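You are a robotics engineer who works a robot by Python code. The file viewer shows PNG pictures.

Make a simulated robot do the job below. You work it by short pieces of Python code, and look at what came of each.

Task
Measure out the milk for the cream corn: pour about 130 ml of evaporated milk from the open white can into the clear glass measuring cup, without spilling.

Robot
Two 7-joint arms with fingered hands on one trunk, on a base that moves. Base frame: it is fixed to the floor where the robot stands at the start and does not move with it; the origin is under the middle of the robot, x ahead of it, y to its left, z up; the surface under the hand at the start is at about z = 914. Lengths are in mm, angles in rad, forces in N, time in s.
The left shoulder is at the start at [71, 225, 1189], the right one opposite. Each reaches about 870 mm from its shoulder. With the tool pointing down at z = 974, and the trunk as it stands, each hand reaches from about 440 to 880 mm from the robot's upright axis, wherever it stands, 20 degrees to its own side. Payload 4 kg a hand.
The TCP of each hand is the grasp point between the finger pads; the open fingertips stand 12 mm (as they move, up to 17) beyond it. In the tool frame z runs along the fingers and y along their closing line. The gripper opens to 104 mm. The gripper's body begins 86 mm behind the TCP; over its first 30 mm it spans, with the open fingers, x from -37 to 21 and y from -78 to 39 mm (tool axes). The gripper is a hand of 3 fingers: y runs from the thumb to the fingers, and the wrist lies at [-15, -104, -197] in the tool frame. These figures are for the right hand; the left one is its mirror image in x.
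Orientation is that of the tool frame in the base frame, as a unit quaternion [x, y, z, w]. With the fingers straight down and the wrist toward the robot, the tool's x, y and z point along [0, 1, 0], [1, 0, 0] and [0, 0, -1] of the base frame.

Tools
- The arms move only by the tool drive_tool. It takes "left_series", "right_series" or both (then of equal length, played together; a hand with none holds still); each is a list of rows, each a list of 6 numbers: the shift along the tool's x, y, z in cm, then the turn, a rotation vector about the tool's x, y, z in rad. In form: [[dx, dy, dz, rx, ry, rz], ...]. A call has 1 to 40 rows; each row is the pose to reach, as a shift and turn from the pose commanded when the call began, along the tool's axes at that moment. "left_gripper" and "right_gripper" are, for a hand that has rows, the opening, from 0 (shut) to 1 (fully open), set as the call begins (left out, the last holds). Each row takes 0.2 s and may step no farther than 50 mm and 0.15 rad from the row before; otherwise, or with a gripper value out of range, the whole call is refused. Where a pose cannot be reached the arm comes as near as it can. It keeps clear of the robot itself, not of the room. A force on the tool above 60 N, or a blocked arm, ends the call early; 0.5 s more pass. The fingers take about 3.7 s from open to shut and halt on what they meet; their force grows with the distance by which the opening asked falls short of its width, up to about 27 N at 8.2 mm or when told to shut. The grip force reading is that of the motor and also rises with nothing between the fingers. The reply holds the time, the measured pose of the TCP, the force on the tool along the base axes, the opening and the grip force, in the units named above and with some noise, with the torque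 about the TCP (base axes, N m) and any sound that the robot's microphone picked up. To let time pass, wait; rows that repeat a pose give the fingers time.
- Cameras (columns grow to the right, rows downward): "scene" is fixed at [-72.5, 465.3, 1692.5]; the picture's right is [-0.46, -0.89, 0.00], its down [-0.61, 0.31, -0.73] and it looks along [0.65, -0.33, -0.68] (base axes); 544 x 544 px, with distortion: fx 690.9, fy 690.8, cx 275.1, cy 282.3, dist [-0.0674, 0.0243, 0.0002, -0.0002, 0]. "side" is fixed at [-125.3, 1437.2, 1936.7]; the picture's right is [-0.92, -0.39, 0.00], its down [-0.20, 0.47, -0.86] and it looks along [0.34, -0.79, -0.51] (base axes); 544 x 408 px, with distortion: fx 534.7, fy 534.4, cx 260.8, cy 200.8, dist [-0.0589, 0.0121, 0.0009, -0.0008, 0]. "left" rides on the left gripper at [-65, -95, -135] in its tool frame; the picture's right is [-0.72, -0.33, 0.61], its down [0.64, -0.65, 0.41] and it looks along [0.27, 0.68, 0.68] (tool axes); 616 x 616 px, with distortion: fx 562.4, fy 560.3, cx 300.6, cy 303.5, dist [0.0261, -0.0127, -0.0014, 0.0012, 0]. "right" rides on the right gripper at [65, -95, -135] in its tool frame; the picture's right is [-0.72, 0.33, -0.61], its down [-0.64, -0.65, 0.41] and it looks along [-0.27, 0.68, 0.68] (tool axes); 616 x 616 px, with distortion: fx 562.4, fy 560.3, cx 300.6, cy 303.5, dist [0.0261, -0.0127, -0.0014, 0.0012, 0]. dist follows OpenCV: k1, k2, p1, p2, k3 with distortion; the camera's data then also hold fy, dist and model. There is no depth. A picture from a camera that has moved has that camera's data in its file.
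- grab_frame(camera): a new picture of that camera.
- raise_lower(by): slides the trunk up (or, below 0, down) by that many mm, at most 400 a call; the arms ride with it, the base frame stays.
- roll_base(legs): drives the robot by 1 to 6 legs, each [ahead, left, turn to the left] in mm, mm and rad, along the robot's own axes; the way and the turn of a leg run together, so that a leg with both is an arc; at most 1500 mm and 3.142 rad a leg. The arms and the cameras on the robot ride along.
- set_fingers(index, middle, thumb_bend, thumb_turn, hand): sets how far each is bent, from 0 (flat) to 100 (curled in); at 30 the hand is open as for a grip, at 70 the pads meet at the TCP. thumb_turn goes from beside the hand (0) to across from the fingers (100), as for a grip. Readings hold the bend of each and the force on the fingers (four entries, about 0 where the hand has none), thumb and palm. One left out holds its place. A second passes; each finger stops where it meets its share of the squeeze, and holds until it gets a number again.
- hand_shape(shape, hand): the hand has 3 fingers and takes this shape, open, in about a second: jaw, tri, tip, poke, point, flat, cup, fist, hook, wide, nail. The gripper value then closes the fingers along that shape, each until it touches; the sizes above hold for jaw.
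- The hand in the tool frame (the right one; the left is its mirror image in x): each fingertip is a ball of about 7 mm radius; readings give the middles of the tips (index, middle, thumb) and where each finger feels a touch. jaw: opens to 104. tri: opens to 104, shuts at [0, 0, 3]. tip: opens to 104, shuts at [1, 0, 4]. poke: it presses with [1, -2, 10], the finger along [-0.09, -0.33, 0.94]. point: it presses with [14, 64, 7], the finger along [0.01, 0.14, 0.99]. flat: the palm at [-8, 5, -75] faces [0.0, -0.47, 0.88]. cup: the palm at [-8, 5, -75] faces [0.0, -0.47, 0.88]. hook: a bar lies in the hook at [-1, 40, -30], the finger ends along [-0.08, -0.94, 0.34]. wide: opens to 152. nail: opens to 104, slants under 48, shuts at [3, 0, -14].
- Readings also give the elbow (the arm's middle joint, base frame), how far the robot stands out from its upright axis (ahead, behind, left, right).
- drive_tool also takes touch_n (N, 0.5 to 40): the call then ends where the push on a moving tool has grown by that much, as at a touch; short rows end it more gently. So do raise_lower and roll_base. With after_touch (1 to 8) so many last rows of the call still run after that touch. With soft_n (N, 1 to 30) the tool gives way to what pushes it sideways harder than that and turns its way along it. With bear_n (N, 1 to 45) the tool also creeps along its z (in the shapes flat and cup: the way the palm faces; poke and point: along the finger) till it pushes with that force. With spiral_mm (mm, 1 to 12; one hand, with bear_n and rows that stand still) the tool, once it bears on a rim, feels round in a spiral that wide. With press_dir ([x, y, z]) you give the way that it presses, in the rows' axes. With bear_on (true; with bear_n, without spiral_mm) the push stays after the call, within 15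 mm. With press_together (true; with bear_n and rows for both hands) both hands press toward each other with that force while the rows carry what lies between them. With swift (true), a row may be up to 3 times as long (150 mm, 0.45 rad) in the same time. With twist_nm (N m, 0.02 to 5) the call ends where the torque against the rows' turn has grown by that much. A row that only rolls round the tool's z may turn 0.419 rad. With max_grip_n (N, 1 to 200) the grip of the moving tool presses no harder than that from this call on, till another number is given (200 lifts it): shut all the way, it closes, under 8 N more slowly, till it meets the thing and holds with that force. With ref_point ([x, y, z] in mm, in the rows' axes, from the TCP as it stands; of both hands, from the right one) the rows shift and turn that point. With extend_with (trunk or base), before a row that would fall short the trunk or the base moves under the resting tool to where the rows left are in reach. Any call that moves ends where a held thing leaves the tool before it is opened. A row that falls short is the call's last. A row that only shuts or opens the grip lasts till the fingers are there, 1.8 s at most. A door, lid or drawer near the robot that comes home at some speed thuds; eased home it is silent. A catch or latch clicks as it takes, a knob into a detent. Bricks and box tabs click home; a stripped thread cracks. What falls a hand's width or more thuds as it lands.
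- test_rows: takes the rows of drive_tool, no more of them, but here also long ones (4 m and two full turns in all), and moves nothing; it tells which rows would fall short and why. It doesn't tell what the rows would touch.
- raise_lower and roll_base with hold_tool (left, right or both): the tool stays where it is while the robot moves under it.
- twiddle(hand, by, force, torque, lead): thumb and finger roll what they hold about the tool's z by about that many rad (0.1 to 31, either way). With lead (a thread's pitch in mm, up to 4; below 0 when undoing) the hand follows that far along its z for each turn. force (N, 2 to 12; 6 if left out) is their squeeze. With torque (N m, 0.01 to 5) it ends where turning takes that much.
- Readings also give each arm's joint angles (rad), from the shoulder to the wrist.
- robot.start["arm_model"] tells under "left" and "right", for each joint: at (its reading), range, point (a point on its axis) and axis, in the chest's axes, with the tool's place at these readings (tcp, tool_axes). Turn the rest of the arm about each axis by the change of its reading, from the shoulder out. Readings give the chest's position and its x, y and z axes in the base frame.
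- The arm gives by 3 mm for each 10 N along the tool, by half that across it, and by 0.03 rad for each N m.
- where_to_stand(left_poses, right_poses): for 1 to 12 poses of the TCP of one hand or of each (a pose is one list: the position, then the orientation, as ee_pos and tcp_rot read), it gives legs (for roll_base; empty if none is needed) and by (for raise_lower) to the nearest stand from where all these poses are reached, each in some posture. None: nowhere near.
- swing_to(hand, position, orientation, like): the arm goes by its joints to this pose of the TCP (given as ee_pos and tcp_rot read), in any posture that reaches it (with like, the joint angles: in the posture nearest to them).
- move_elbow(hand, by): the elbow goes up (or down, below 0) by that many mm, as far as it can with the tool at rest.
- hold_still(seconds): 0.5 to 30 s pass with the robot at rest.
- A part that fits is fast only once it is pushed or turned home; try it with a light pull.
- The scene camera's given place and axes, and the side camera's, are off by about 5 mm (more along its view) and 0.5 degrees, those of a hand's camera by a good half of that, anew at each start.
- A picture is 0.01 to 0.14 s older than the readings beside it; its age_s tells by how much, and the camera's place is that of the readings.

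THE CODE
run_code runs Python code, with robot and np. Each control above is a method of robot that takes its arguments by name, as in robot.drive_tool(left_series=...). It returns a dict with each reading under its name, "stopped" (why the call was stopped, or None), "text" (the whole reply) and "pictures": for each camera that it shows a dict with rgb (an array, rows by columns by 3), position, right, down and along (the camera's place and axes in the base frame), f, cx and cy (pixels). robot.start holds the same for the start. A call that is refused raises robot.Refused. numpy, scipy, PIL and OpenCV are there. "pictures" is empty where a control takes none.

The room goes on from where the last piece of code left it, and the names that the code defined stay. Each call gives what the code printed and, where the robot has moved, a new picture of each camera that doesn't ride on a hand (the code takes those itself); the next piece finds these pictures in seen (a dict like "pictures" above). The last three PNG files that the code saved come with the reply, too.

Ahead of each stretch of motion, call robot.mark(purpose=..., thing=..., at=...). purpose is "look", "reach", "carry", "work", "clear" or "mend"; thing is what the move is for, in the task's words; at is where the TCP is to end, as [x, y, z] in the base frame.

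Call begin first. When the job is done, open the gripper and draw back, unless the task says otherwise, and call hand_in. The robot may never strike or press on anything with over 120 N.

Request:
begin()

```text
The code runs in /workdir/runs/start0.
t: 0.0
left_ee_pos: [352.2, 501.8, 1318.8]
left_tcp_rot: [0.707, 0.707, -0.001, 0.0]
left_contact_force: [-0.2, -0.4, -0.6]
left_wrist_torque: [0.05, 0.02, 0.03]
left_gripper_width: 103.8
left_gripper_force: 0.1
left_shape: jaw
left_bend: [30.0, 30.0, 30.0, 97.0]
left_finger forces: [0.0, 0.0, 0.1, 0.0, 0.0, 0.0]
left_fingertips: [[-5.6, 57.9, 2.8], [10.1, 58.9, 4.3], [0.4, -58.1, 2.2]]
left_joint angles: [0.063, 1.642, 1.009, 1.684, 1.672, -1.984, 0.197]
left_elbow: [90.5, 542.0, 1237.8]
right_ee_pos: [503.7, 86.3, 1310.0]
right_tcp_rot: [0.707, 0.707, -0.001, 0.0]
right_contact_force: [0.4, 0.0, -0.1]
right_wrist_torque: [-0.03, 0.02, -0.01]
right_gripper_width: 103.6
right_gripper_force: 0.1
right_shape: jaw
right_bend: [30.0, 30.0, 30.0, 97.0]
right_finger forces: [0.0, 0.1, 0.0, 0.1, 0.1, 0.1]
right_fingertips: [[6.2, 58.2, 3.1], [-10.7, 59.0, 4.1], [0.2, -59.4, 1.9]]
right_joint angles: [2.058, 0.578, -1.038, 1.496, -1.696, 1.812, -1.803]
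right_elbow: [357.9, -229.9, 1392.0]
trunk travel left (down, up): [-604.0, 336.0]
robot x, y, heading: [-0.3, -1.1, 0.0]
stands out: [579.0, 306.0, 602.0, 315.0]
chest position: [1.9, 3.0, 1188.0]
chest axes: [[1.0, 0.0, -0.0019], [0.0, 1.0, -0.0023], [0.0019, 0.0023, 1.0]]
at 0 s; pictures: scene, side
```

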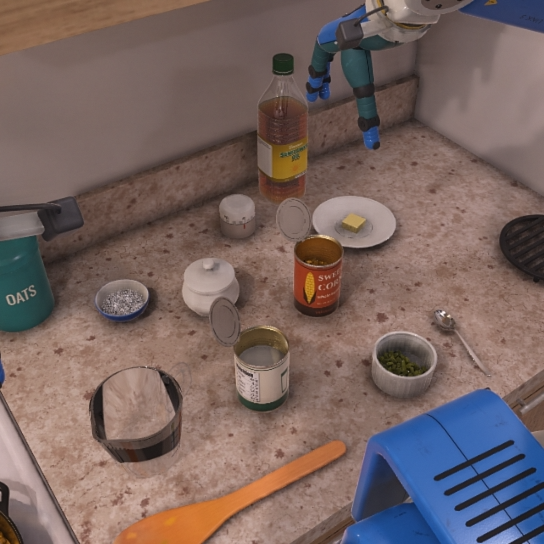

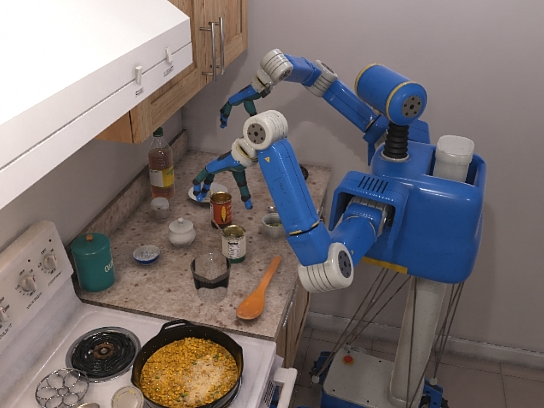

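```python
from PIL import Image
import cv2, json
print(robot.start.keys())
print({k:v for k,v in robot.start.items() if k not in('pictures','text')})
P={}
for c in ['scene','side','left','right']:
    r=robot.grab_frame(camera=c)
    P[c]=r['pictures'][c]
    print(c,{k:v for k,v in P[c].items() if k!='rgb'})
def crop(p,box,s,name):
    im=Image.fromarray(p['rgb'] if isinstance(p,dict) else p).crop(box)
    im=im.resize((int(im.width*s),int(im.height*s)),Image.BICUBIC); im.save(name)
crop(P['scene'],(70,270,330,490),4.5,'a.png')
Image.fromarray(P['left']['rgb']).save('l.png');Image.fromarray(P['right']['rgb']).save('r.png')
```

```text
dict_keys(['stopped', 'text', 't', 'left_ee_pos', 'left_tcp_rot', 'left_contact_force', 'left_wrist_torque', 'left_gripper_width', 'left_gripper_force', 'left_shape', 'left_bend', 'left_finger forces', 'left_fingertips', 'left_joint angles', 'left_elbow', 'right_ee_pos', 'right_tcp_rot', 'right_contact_force', 'right_wrist_torque', 'right_gripper_width', 'right_gripper_force', 'right_shape', 'right_bend', 'right_finger forces', 'right_fingertips', 'right_joint angles', 'right_elbow', 'trunk travel left (down, up)', 'robot x, y, heading', 'stands out', 'chest position', 'chest axes', 'pictures', 'arm_model'])
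{'stopped': None, 't': 0.0, 'left_ee_pos': [352.2, 501.8, 1318.8], 'left_tcp_rot': [0.707, 0.707, -0.001, 0.0], 'left_contact_force': [-0.2, -0.4, -0.6], 'left_wrist_torque': [0.05, 0.02, 0.03], 'left_gripper_width': 103.8, 'left_gripper_force': 0.1, 'left_shape': 'jaw', 'left_bend': [30.0, 30.0, 30.0, 97.0], 'left_finger forces': [0.0, 0.0, 0.1, 0.0, 0.0, 0.0], 'left_fingertips': [[-5.6, 57.9, 2.8], [10.1, 58.9, 4.3], [0.4, -58.1, 2.2]], 'left_joint angles': [0.063, 1.642, 1.009, 1.684, 1.672, -1.984, 0.197], 'left_elbow': [90.5, 542.0, 1237.8], 'right_ee_pos': [503.7, 86.3, 1310.0], 'right_tcp_rot': [0.707, 0.707, -0.001, 0.0], 'right_contact_force': [0.4, 0.0, -0.1], 'right_wrist_torque': [-0.03, 0.02, -0.01], 'right_gripper_width': 103.6, 'right_gripper_force': 0.1, 'right_shape': 'jaw', 'right_bend': [30.0, 30.0, 30.0, 97.0], 'right_finger forces': [0.0, 0.1, 0.0, 0.1, 0.1, 0.1], 'right_fingertips': [[6.2, 58.2, 3.1], [-10.7, 59.0, 4.1], [0.2, -59.4, 1.9]], 'right_joint angles': [2.058, 0.578, -1.038, 1.496, -1.696, 1.812, -1.803], 'right_elbow': [357.9, -229.9, 1392.0], 'trunk travel left (down, up)': [-604.0, 336.0], 'robot x, y, heading': [-0.3, -1.1, 0.0], 'stands out': [579.0, 306.0, 602.0, 315.0], 'chest position': [1.9, 3.0, 1188.0], 'chest axes': [[1.0, 0.0, -0.0019], [0.0, 1.0, -0.0023], [0.0019, 0.0023, 1.0]], 'arm_model': {'left': {'at': [0.06336, 1.64148, 1.00967, 1.68372, 1.67237, -1.98461, 0.19792], 'range': [[-1.15192, 2.96706], [-0.40143, 2.56563], [-2.56563, 2.56563], [0.03491, 2.51327], [-2.86234, 2.86234], [-2.00713, 2.00713], [-3.00197, 3.00197]], 'point': [[67.7, 152.3, 1.4], [69.0, 222.2, 1.6], [70.4, 318.0, 8.6], [87.9, 539.2, 51.3], [138.3, 549.9, 144.8], [241.1, 510.0, 332.3], [274.4, 510.2, 288.5]], 'axis': [[0.0006, -0.9547, -0.2977], [0.9979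, -0.0189, 0.0624], [-0.0143, -0.9972, -0.0734], [0.8787, 0.0225, -0.4769], [-0.4726, 0.1833, -0.862], [-0.1567, -0.98, -0.1225], [-0.6041, -0.003, 0.7969]], 'slides': [False, False, False, False, False, False, False], 'tcp': [346.1, 495.7, 135.3], 'tool_axes': [[-0.0001, 1.0, 0.0037], [1.0, 0.0, 0.0029], [0.0029, 0.0037, -1.0]]}, 'right': {'at': [2.05862, 0.57788, -1.03847, 1.4961, -1.69611, 1.81183, -1.80327], 'range': [[-1.15192, 2.96706], [-0.40143, 2.56563], [-2.56563, 2.56563], [0.03491, 2.51327], [-2.86234, 2.86234], [-2.00713, 2.00713], [-3.00197, 3.00197]], 'point': [[67.7, -157.7, 0.6], [85.9, -218.8, 29.6], [167.4, -231.3, 78.8], [356.5, -231.7, 202.4], [385.4, -141.1, 250.8], [392.8, 64.2, 322.4], [426.0, 64.4, 278.6]], 'axis': [[-0.0006, -0.956, 0.2933], [0.4703, -0.2591, -0.8436], [0.8485, -0.13, 0.513], [-0.5283, -0.2626, 0.8074], [0.0337, 0.9438, 0.3289], [-0.7756, 0.2322, -0.5869], [0.604, 0.0032, -0.797]], 'slides': [False, False, False, False, False, False, False], 'tcp': [497.8, 80.1, 125.5], 'tool_axes': [[-0.0005, 1.0, 0.0037], [1.0, 0.0005, 0.0028], [0.0028, 0.0037, -1.0]]}}}
scene {'position': array([ -72.5,  465.3, 1692.5]), 'right': array([-0.4559, -0.89  ,  0.    ]), 'down': array([-0.6095,  0.3123, -0.7287]), 'along': array([ 0.6485, -0.3322, -0.6849]), 'f': 690.9, 'cx': 275.1, 'cy': 282.3, 'fy': 690.8, 'dist': array([-0.0674,  0.0243,  0.0002, -0.0002,  0.    ]), 'model': 'radial', 'age_s': 0.131}
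side {'position': array([-125.3, 1437.2, 1936.7]), 'right': array([-0.9197, -0.3927,  0.    ]), 'down': array([-0.2017,  0.4724, -0.858 ]), 'along': array([ 0.3369, -0.789 , -0.5137]), 'f': 534.7, 'cx': 260.8, 'cy': 200.8, 'fy': 534.4, 'dist': array([-0.0589,  0.0121,  0.0009, -0.0008,  0.    ]), 'model': 'radial', 'age_s': 0.126}
left {'position': array([ 256.6,  436.1, 1453.7]), 'right': array([-0.3263, -0.7191, -0.6135]), 'down': array([-0.6532,  0.6407, -0.4036]), 'along': array([ 0.6833,  0.269 , -0.6788]), 'f': 562.4, 'cx': 300.6, 'cy': 303.5, 'fy': 560.3, 'dist': array([ 0.0261, -0.0127, -0.0014,  0.0012,  0.    ]), 'model': 'radial', 'age_s': 0.138}
right {'position': array([ 407.6,  149.8, 1447.2]), 'right': array([ 0.328 , -0.7191,  0.6125]), 'down': array([-0.6533, -0.641 , -0.4029]), 'along': array([ 0.6823, -0.2681, -0.6801]), 'f': 562.4, 'cx': 300.6, 'cy': 303.5, 'fy': 560.3, 'dist': array([ 0.0261, -0.0127, -0.0014,  0.0012,  0.    ]), 'model': 'radial', 'age_s': 0.118}
at 0 s; pictures: a.png, l.png, r.png
```

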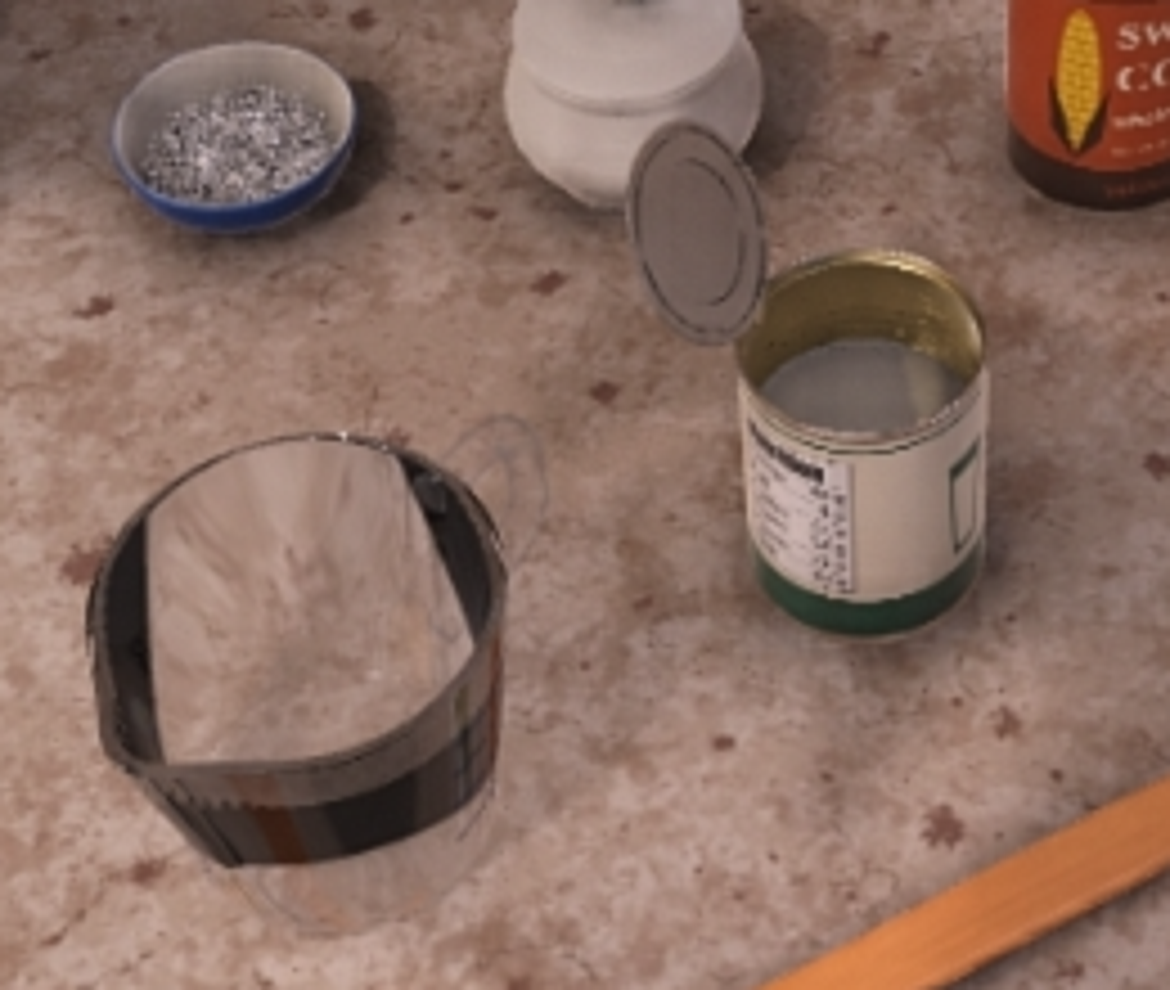

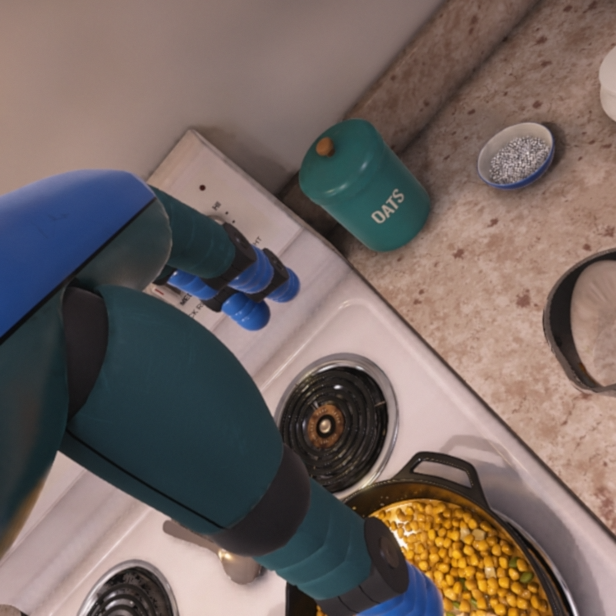

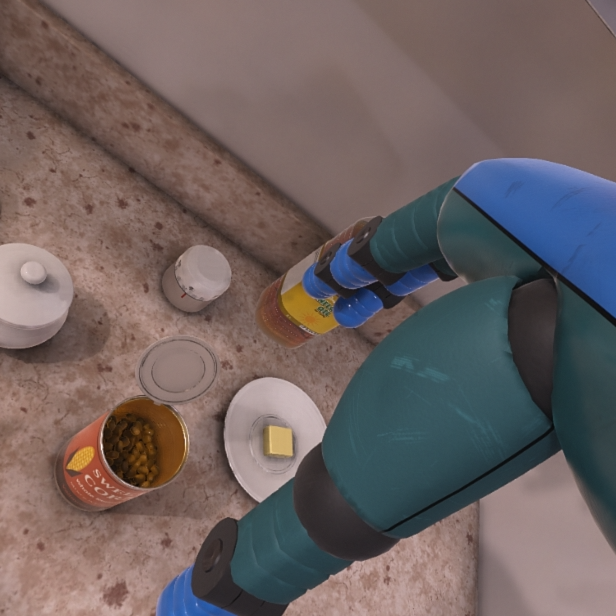

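```python
from scipy.spatial.transform import Rotation as Rot
from scipy.optimize import least_squares
def camR(p): return np.array([p['right'],p['down'],p['along']])
def Kmat(p): return np.array([[p['f'],0,p['cx']],[0,p['fy'],p['cy']],[0,0,1]])
def proj(p,X):
    X=np.atleast_2d(np.array(X,float)); Y=(X-p['position'])@camR(p).T
    uv,_=cv2.projectPoints(Y.reshape(-1,1,3),np.zeros(3),np.zeros(3),Kmat(p),np.array(p['dist'],float))
    return uv.reshape(-1,2)
def ray(p,uv):
    n=cv2.undistortPoints(np.array(uv,float).reshape(-1,1,2),Kmat(p),np.array(p['dist'],float)).reshape(-1,2)
    d=np.c_[n,np.ones(len(n))]@camR(p); return d/np.linalg.norm(d,axis=1)[:,None]
def onz(p,uv,z):
    d=ray(p,uv); t=(z-p['position'][2])/d[:,2]; return p['position']+d*t[:,None]
def tri(obs):
    A=np.zeros((3,3));b=np.zeros(3)
    for p,uv in obs:
        d=ray(p,uv)[0];M=np.eye(3)-np.outer(d,d);A+=M;b+=M@p['position']
    X=np.linalg.solve(A,b);return X,[proj(p,X)[0]-uv for p,uv in obs]
def avg(c,n=12):
    ims=[];
    for i in range(n):
        r=robot.grab_frame(camera=c);p=r['pictures'][c];ims.append(p['rgb'].astype(float))
    p=dict(p);p['rgb']=np.clip(np.mean(ims,0)+.5,0,255).astype(np.uint8);p['t']=r.get('t');return p
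S0=avg('scene');D0=avg('side');L0=avg('left');R0=avg('right')
print(S0['t'],R0['t'])
crop(D0,(170,180,290,310),9,'a.png')
crop(S0,(195,285,305,425),8,'b.png')
crop(S0,(75,350,215,490),8,'c.png')
```

```text
None None
at 0 s; pictures: a.png, b.png, c.png
```

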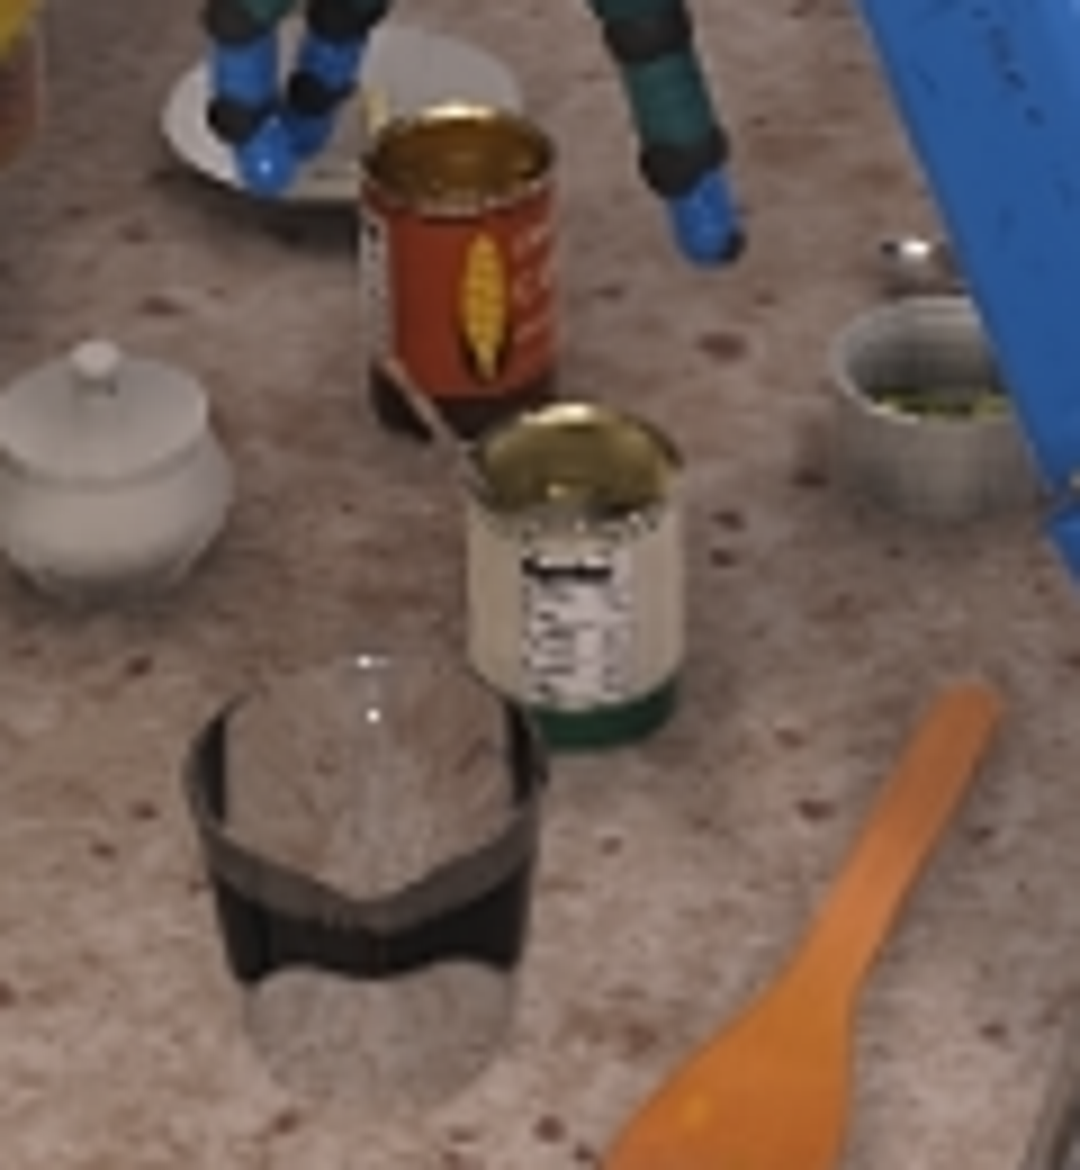

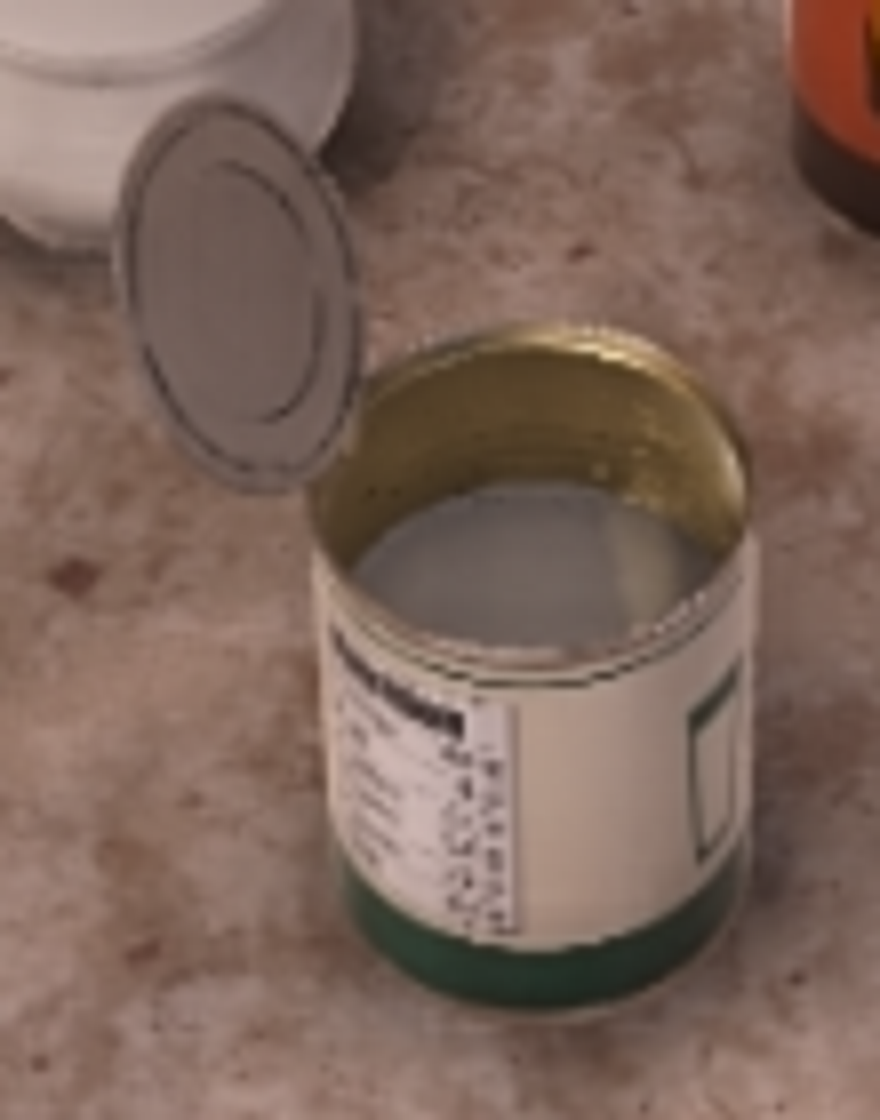

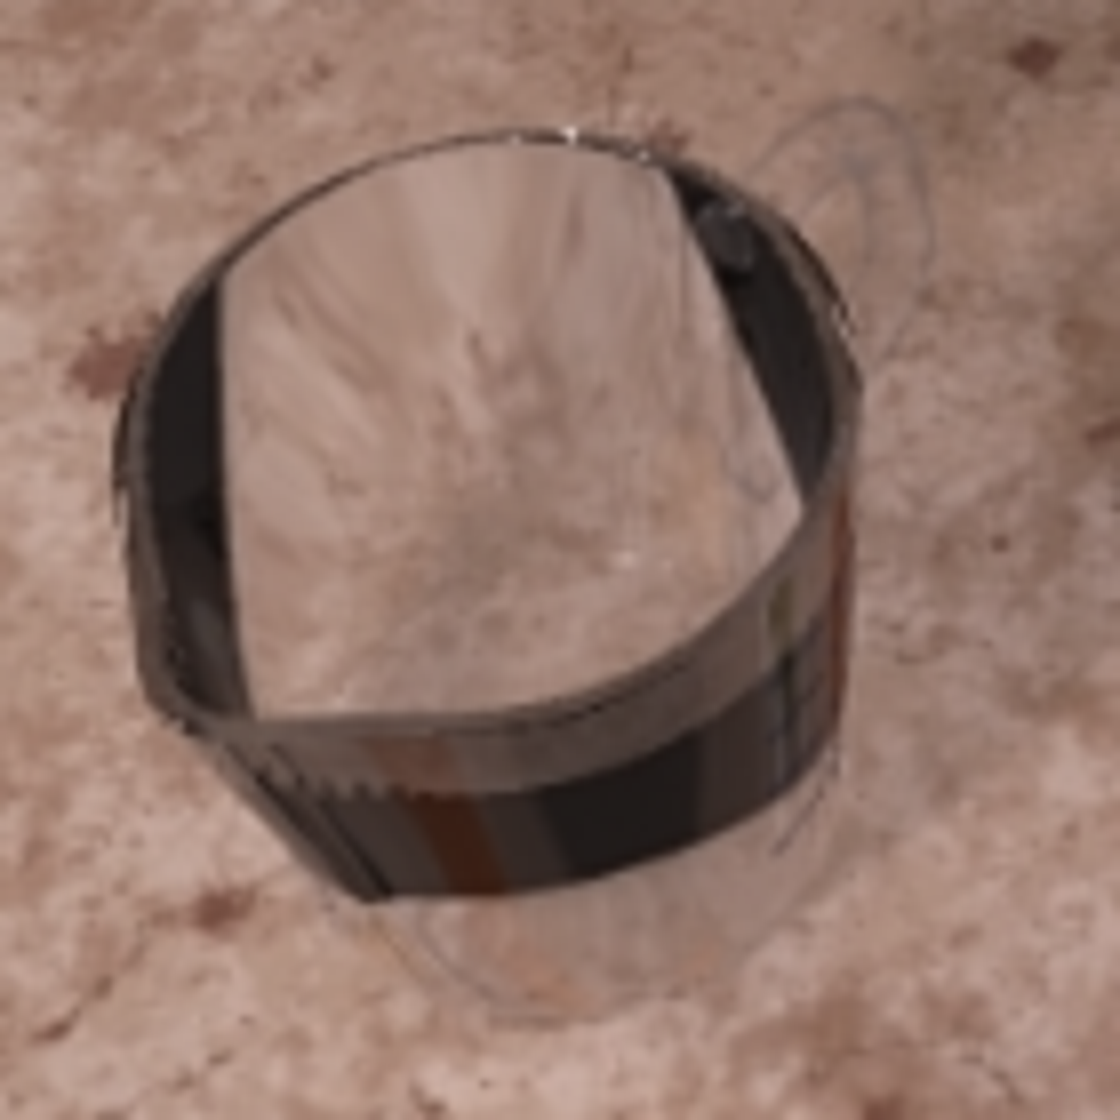

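```python
def ortho(p,z=914,x0=150,x1=900,y0=-150,y1=650,s=1.0):
    xs=np.arange(x1,x0,-1/s);ys=np.arange(y1,y0,-1/s)
    Y,X=np.meshgrid(ys,xs)
    Pt=np.c_[X.ravel(),Y.ravel(),np.full(X.size,z)]
    C=(Pt-p['position'])@camR(p).T
    n=C[:,:2]/C[:,2:];r2=(n**2).sum(1);k=p['dist']
    f=1+k[0]*r2+k[1]*r2**2
    u=n[:,0]*f+2*k[2]*n[:,0]*n[:,1]+k[3]*(r2+2*n[:,0]**2);v=n[:,1]*f+k[2]*(r2+2*n[:,1]**2)+2*k[3]*n[:,0]*n[:,1]
    u=u*p['f']+p['cx'];v=v*p['fy']+p['cy'];bad=(r2>1)|(C[:,2]<0);u[bad]=-10
    return cv2.remap(p['rgb'],u.reshape(X.shape).astype('f4'),v.reshape(X.shape).astype('f4'),cv2.INTER_CUBIC)
O=[ortho(p) for p in (S0,D0,L0,R0)]
Image.fromarray(np.vstack([np.hstack(O[:2]),np.hstack(O[2:])])).save('a.png')
def unc(pts,box,s): return (np.array(pts,float)+.5)/s-.5+np.array(box[:2])
print(tri([(S0,unc([528,497],(195,285),8)),(D0,unc([577,470],(170,180),9))]))
print(tri([(S0,unc([490,425],(75,350),8)),(D0,unc([367,772],(170,180),9))]))
```

```text
(array([492.04100909, 199.46759464, 993.02577539]), [array([-0.83815443, -3.29217316]), array([0.9622563 , 1.17686288])])
(array([478.40499685, 380.85188292, 994.56892848]), [array([-0.9399142 , -3.73222504]), array([1.14430135, 1.31818818])])
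at 0 s; pictures: a.png
```

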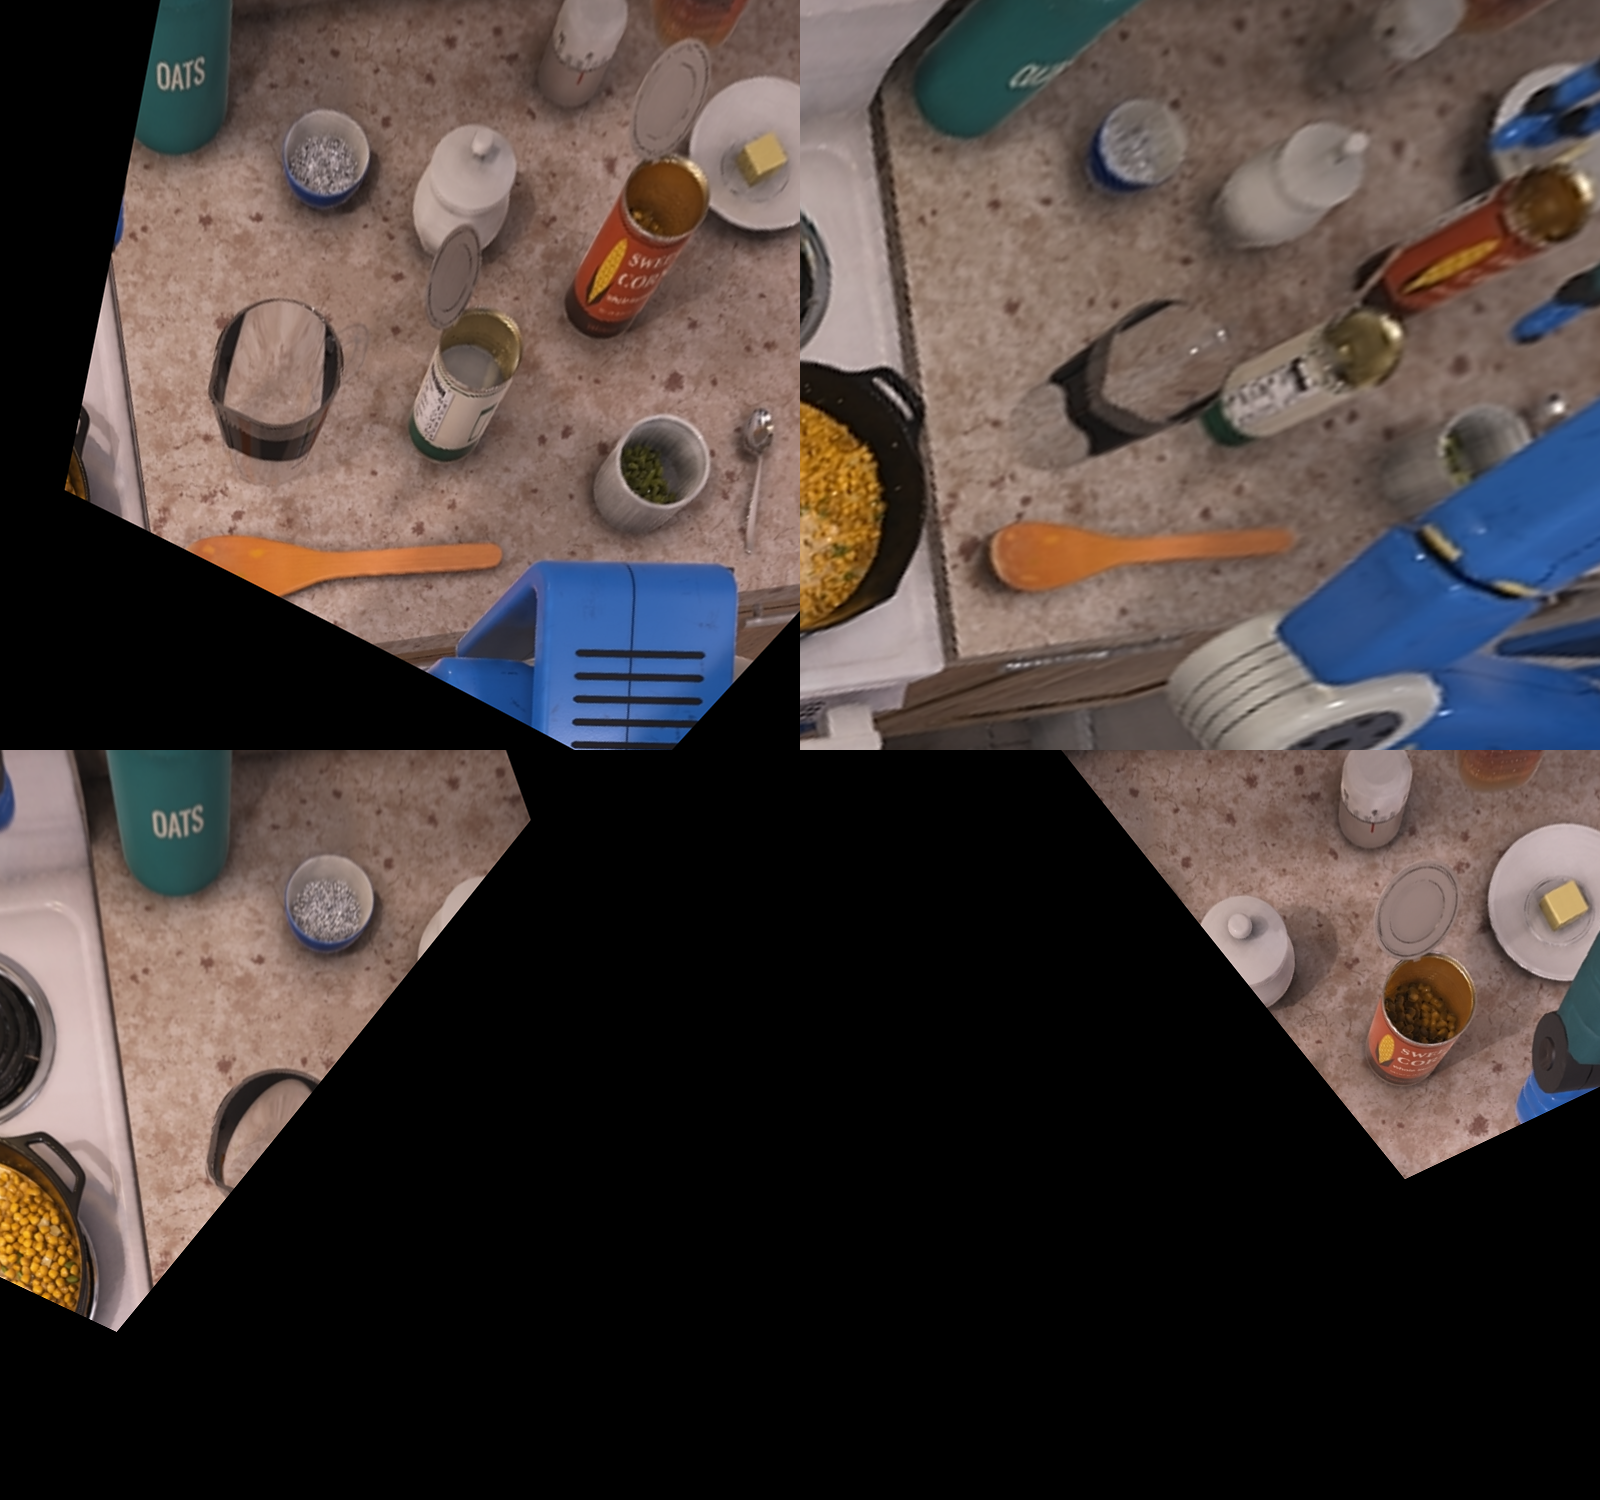

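```python
def hp(im,s1=1.5,s2=8):
    g=cv2.cvtColor(im,cv2.COLOR_RGB2GRAY).astype('f4');g=np.log(g+5)
    return cv2.GaussianBlur(g,(0,0),s1)-cv2.GaussianBlur(g,(0,0),s2)
def match(pa,pb,s1=1.5,w=22,sr=25,th=0.8,step=24):
    A=ortho(pa);B=ortho(pb);a=hp(A,s1);b=hp(B,s1);out=[]
    for i in range(w+sr,750-w-sr,step):
        for j in range(w+sr,800-w-sr,step):
            pat=A[i-w:i+w+1,j-w:j+w+1].astype(float)
            if pat.min()<35: continue
            rg=pat[...,0]/pat[...,1]
            if rg.min()<1.08 or rg.max()>1.65: continue
            m=cv2.matchTemplate(b[i-w-sr:i+w+sr+1,j-w-sr:j+w+sr+1],a[i-w:i+w+1,j-w:j+w+1],cv2.TM_CCOEFF_NORMED)
            _,mx,_,(u,v)=cv2.minMaxLoc(m)
            if mx<th or min(u,v)==0 or max(u,v)==2*sr: continue
            du=.5*(m[v,u-1]-m[v,u+1])/(m[v,u-1]-2*mx+m[v,u+1]);dv=.5*(m[v-1,u]-m[v+1,u])/(m[v-1,u]-2*mx+m[v+1,u])
            Xa=[900-i,650-j,914];Xb=[900-(i+v+dv-sr),650-(j+u+du-sr),914]
            out.append((proj(pa,Xa)[0],proj(pb,Xb)[0],np.array(Xb)-Xa))
    return out
cams0={'scene':S0,'side':D0,'left':L0,'right':R0}
M={}
for k in ['side','left','right']:
    M[k]=match(S0,cams0[k],s1=2 if k=='side' else 1.2)
    d=np.array([m[2] for m in M[k]]);print(k,len(d),d.mean(0),d.std(0))
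st=robot.start
def tips(r,h): return Rot.from_quat(r[h+'_tcp_rot']).apply(r[h+'_fingertips'])+r[h+'_ee_pos']
def show(p,box,s,pts3=[],curves=[],name=None):
    im=np.array(Image.fromarray(p['rgb']).crop(box).resize((int((box[2]-box[0])*s),int((box[3]-box[1])*s)),Image.BICUBIC))
    for X in pts3:
        u=(proj(p,X)[0]-box[:2]+.5)*s-.5;cv2.circle(im,tuple(int(round(a)) for a in u),3,(255,0,0),-1)
    for C in curves:
        for u in (proj(p,C)-box[:2]+.5)*s-.5: cv2.circle(im,tuple(int(round(a)) for a in u),1,(0,255,0),-1)
    if name: Image.fromarray(im).save(name)
    return im
a=show(S0,(295,65,395,165),6,tips(st,'right'))
b=show(D0,(180,110,280,210),6,list(tips(st,'right'))+list(tips(st,'left')))
c=show(L0,(210,250,310,350),6,tips(st,'left'))
d=show(R0,(290,250,390,350),6,tips(st,'right'))
Image.fromarray(np.vstack([np.hstack([a,b]),np.hstack([c,d])])).save('a.png')
```

```text
side 115 [15.92519558 11.8308002   0.        ] [1.13212083 1.7465703  0.        ]
left 89 [ 6.67537081 -2.25027397  0.        ] [5.44429323 1.84165432 0.        ]
right 49 [ 7.6597508 -1.0871308  0.       ] [5.25167405 3.19628147 0.        ]
at 0 s; pictures: a.png
```

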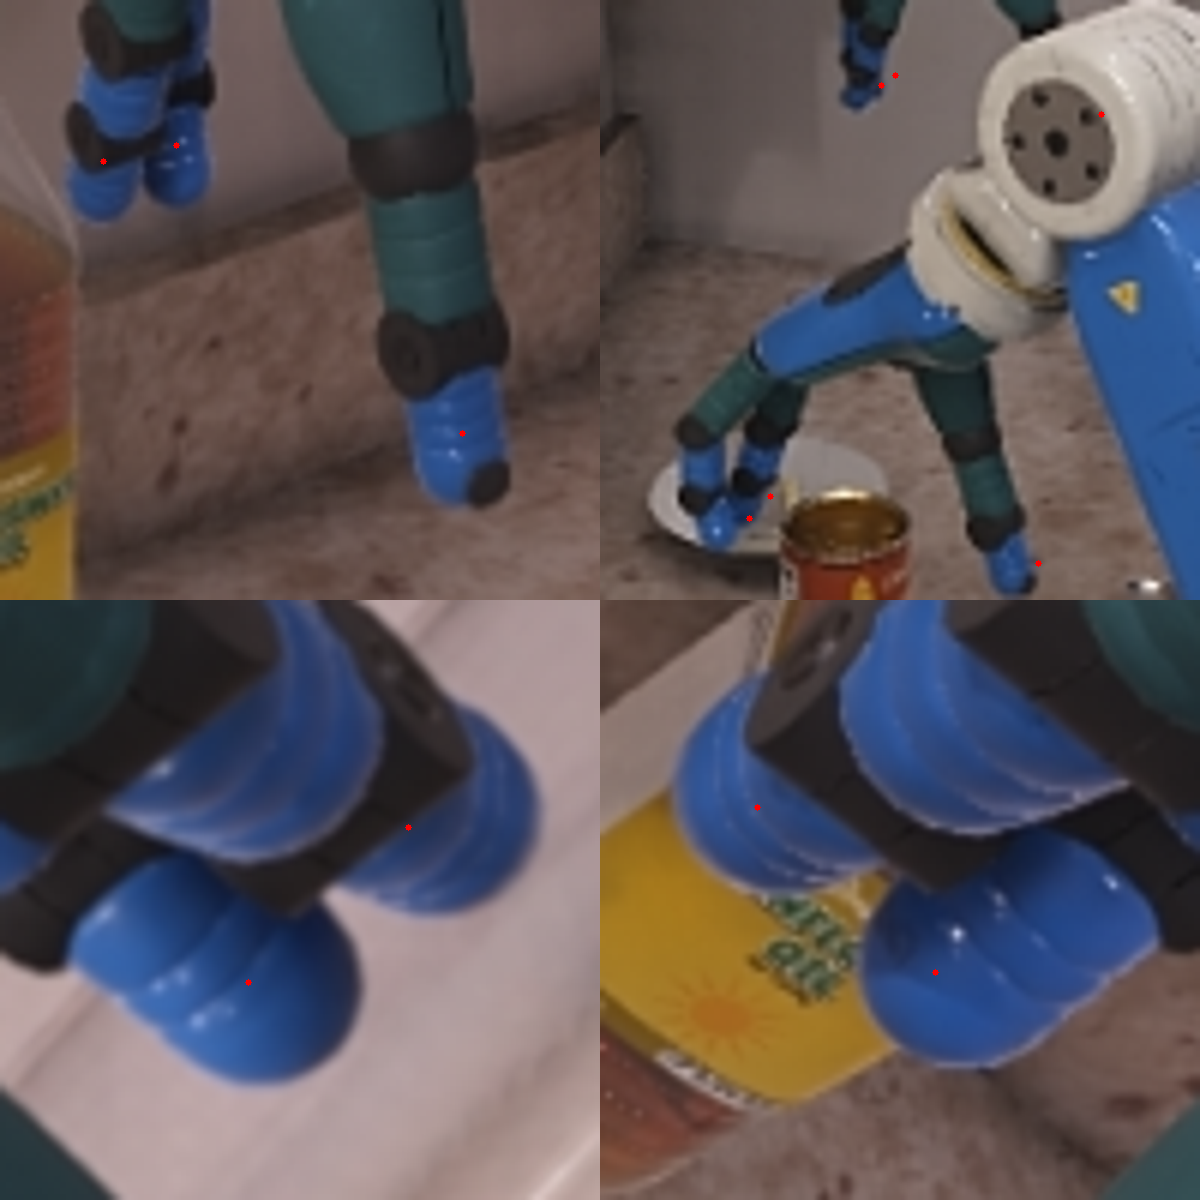

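```python
def adj(p,v):
    # v: shift (cam axes, mm), rotvec (cam axes)
    q=dict(p);Rm=camR(p).T;q['position']=p['position']+Rm@v[:3];Rn=Rm@Rot.from_rotvec(v[3:]).as_matrix()
    q['right'],q['down'],q['along']=Rn.T;return q
tr=tips(st,'right');tl=tips(st,'left')
print(proj(L0,tl),proj(R0,tr))
ctl=[('scene',tr[0],unc([103,188],(295,65),6),1.2),('scene',tr[1],unc([178,174],(295,65),6),1.2),('scene',tr[2],unc([460,462],(295,65),6),2),
('side',tr[0],unc([258,91],(180,110),6),1),('side',tl[1],unc([118,528],(180,110),6),.8),('side',tl[2],unc([413,573],(180,110),6),1),
('left',tl[1],unc([260,382],(210,250),6),3),('left',tl[0],unc([432,207],(210,250),6),3),
('right',tr[0],unc([180,185],(290,250),6),3),('right',tr[1],unc([370,360],(290,250),6),3)]
names=['scene','side','left','right']
def res(v):
    C={n:adj(cams0[n],v[6*i:6*i+6]) for i,n in enumerate(names)};z=v[24];r=[]
    for i,n in enumerate(names):
        k=1 if i<2 else .6
        r+=list(v[6*i:6*i+6]/(k*np.array([4,4,7,.006,.006,.006])))
    r.append((z-914)/3)
    for n,X,uv,s in ctl: r+=list((proj(C[n],X)[0]-uv)/s)
    for k in M:
        a=np.array([m[0] for m in M[k]]);b=np.array([m[1] for m in M[k]])
        r+=list(((onz(C['scene'],a,z)-onz(C[k],b,z))[:,:2]/1.0).ravel())
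    return np.array(r)
v0=np.zeros(25);v0[24]=914
sol=least_squares(res,v0,loss='soft_l1',f_scale=2,x_scale='jac')
np.set_printoptions(precision=4,suppress=True,linewidth=150)
CAL={n:sol.x[6*i:6*i+6] for i,n in enumerate(names)};ZC=sol.x[24];print(CAL,ZC,np.median(abs(sol.fun[45:])),sol.fun[25:45])
S,D,L,Rr=[adj(cams0[n],CAL[n]) for n in names]
print(tri([(S,unc([528,497],(195,285),8)),(D,unc([577,470],(170,180),9))]))
print(tri([(S,unc([490,425],(75,350),8)),(D,unc([367,772],(170,180),9))]))
```

```text
[[277.59713385 287.42625747]
 [250.98719356 313.31702786]
 [401.57904235 605.52820143]] [[315.76802431 284.03579095]
 [345.34565029 311.57954187]
 [186.60588583 602.71400185]]
{'scene': array([ 3.5744, -8.5388, -0.0373, -0.0041, -0.0033,  0.0001]), 'side': array([-1.6063, -6.7057, -0.5159, -0.    ,  0.0096, -0.0074]), 'left': array([-1.3606, -0.5528, -0.3793, -0.0036,  0.0028,  0.0001]), 'right': array([-4.7614,  0.373 ,  0.1026, -0.0008,  0.0047, -0.0083])} 913.8190719853458 0.24609567449799385 [-0.6847 -0.1584 -0.9056 -0.4826 -0.3562  0.14   -0.1829  0.9116  0.8182  0.9361 -0.3495  1.1552  0.0185 -0.191  -0.6494  0.9266  2.0365  0.8011
  1.1557  0.3511]
(array([ 475.5304,  205.3873, 1012.9119]), [array([0.0245, 0.1561]), array([-0.0349,  0.0119])])
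(array([ 464.9751,  381.2768, 1010.8279]), [array([0.0208, 0.1333]), array([-0.0303,  0.0258])])
at 0 s; pictures: none, as the robot has not moved
```

```python
def circ(c,r,n=(0,0,1),N=90):
    n=np.array(n,float);n/=np.linalg.norm(n);a=np.cross(n,[0.3,1,0.1]);a/=np.linalg.norm(a);b=np.cross(n,a)
    t=np.linspace(0,2*np.pi,N,endpoint=False);return np.array(c)+r*(np.outer(np.cos(t),a)+np.outer(np.sin(t),b))
def cdist(p,uv,C):
    U=proj(p,C);A=U;B=np.roll(U,-1,0);d=B-A;out=[]
    for q in np.atleast_2d(uv):
        t=np.clip(((q-A)*d).sum(1)/(d**2).sum(1),0,1);e=q-(A+d*t[:,None]);n=np.linalg.norm(e,axis=1);i=n.argmin()
        out.append(n[i]*np.sign(d[i,0]*e[i,1]-d[i,1]*e[i,0]))
    return np.array(out)
rimS=unc([[305,505],[365,383],[450,337],[550,322],[660,346],[728,415],[753,495],[700,603],[600,657],[510,667],[410,642],[335,580]],(195,285),8)
rimD=unc([[470,470],[520,413],[575,402],[640,417],[685,467],[640,523],[575,537],[510,521]],(170,180),9)
f=lambda v:np.r_[cdist(S,rimS,circ(v[:3],v[3])),cdist(D,rimD,circ(v[:3],v[3]))]
s=least_squares(f,[475,205,1012,36]);can=s.x;print('can',can,s.fun.std())
liq=unc([[358,560],[400,523],[470,492],[540,482],[610,490],[670,517],[712,555]],(195,285),8)
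s=least_squares(lambda v:cdist(S,liq,circ([can[0],can[1],v[0]],can[3]-1.5)),[980]);print('liq',s.x,s.fun);zl=s.x[0]
lidS=unc([[210,90],[140,130],[112,240],[135,360],[190,455],[265,494],[335,455],[367,340],[345,210],[290,125]],(195,285),8)
def lid(v):
    az,el,r,off=v;u=np.array([np.cos(az),np.sin(az),0]);h=can[:3]+u*(can[3]-off)
    d=u*np.cos(el)+np.array([0,0,np.sin(el)]);n=-u*np.sin(el)+np.array([0,0,np.cos(el)])
    return circ(h+d*r,r,n)
s=least_squares(lambda v:np.r_[cdist(S,lidS,lid(v)),(v[3]-2)/2],[.4,1,34,2]);lidv=s.x;print('lid',np.degrees(lidv[:2]),lidv[2:],s.fun.std())
cupS=unc([[115,440],[165,320],[260,215],[380,152],[520,127],[660,148],[780,220],[850,330],[830,510],[740,630],[600,712]],(75,350),8)
cupD=unc([[185,775],[215,715],[520,705],[549,770],[520,835],[215,835]],(170,180),9)
f=lambda v:np.r_[cdist(S,cupS,circ(v[:3],v[3])),cdist(D,cupD,circ(v[:3],v[3]))]
s=least_squares(f,[465,381,1012,58]);cup=s.x;print('cup',cup,s.fun)
cv=[circ(can[:3],can[3]),circ([can[0],can[1],ZC],can[3]),circ([can[0],can[1],zl],can[3]-1.5),lid(lidv),circ(cup[:3],cup[3]),circ([cup[0],cup[1],ZC],46)]
show(S,(70,280,310,490),5,[],cv,'a.png');show(D,(170,200,270,310),9,[],cv,'b.png');show(L,(516,230,616,420),5,[],cv,'c.png');
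```

```text
can [ 476.7299  204.3868 1013.2512   37.2535] 0.4029451649388404
liq [974.5768] [-0.1849 -0.2026 -0.1535  0.0262  0.2619  0.1934  0.0118]
lid [42.4768 61.0118] [33.0379  3.4177] 0.6928827930440307
cup [ 464.1328  381.7534 1013.5424   57.2444] [-0.4201 -0.5437  0.3942  0.6867  0.5556  0.1302 -0.4398 -0.2833 -0.2954  0.2898  0.4564 -0.0811 -0.0701 -0.2615 -0.1947  0.6496 -0.3074]
at 0 s; pictures: a.png, b.png, c.png
```

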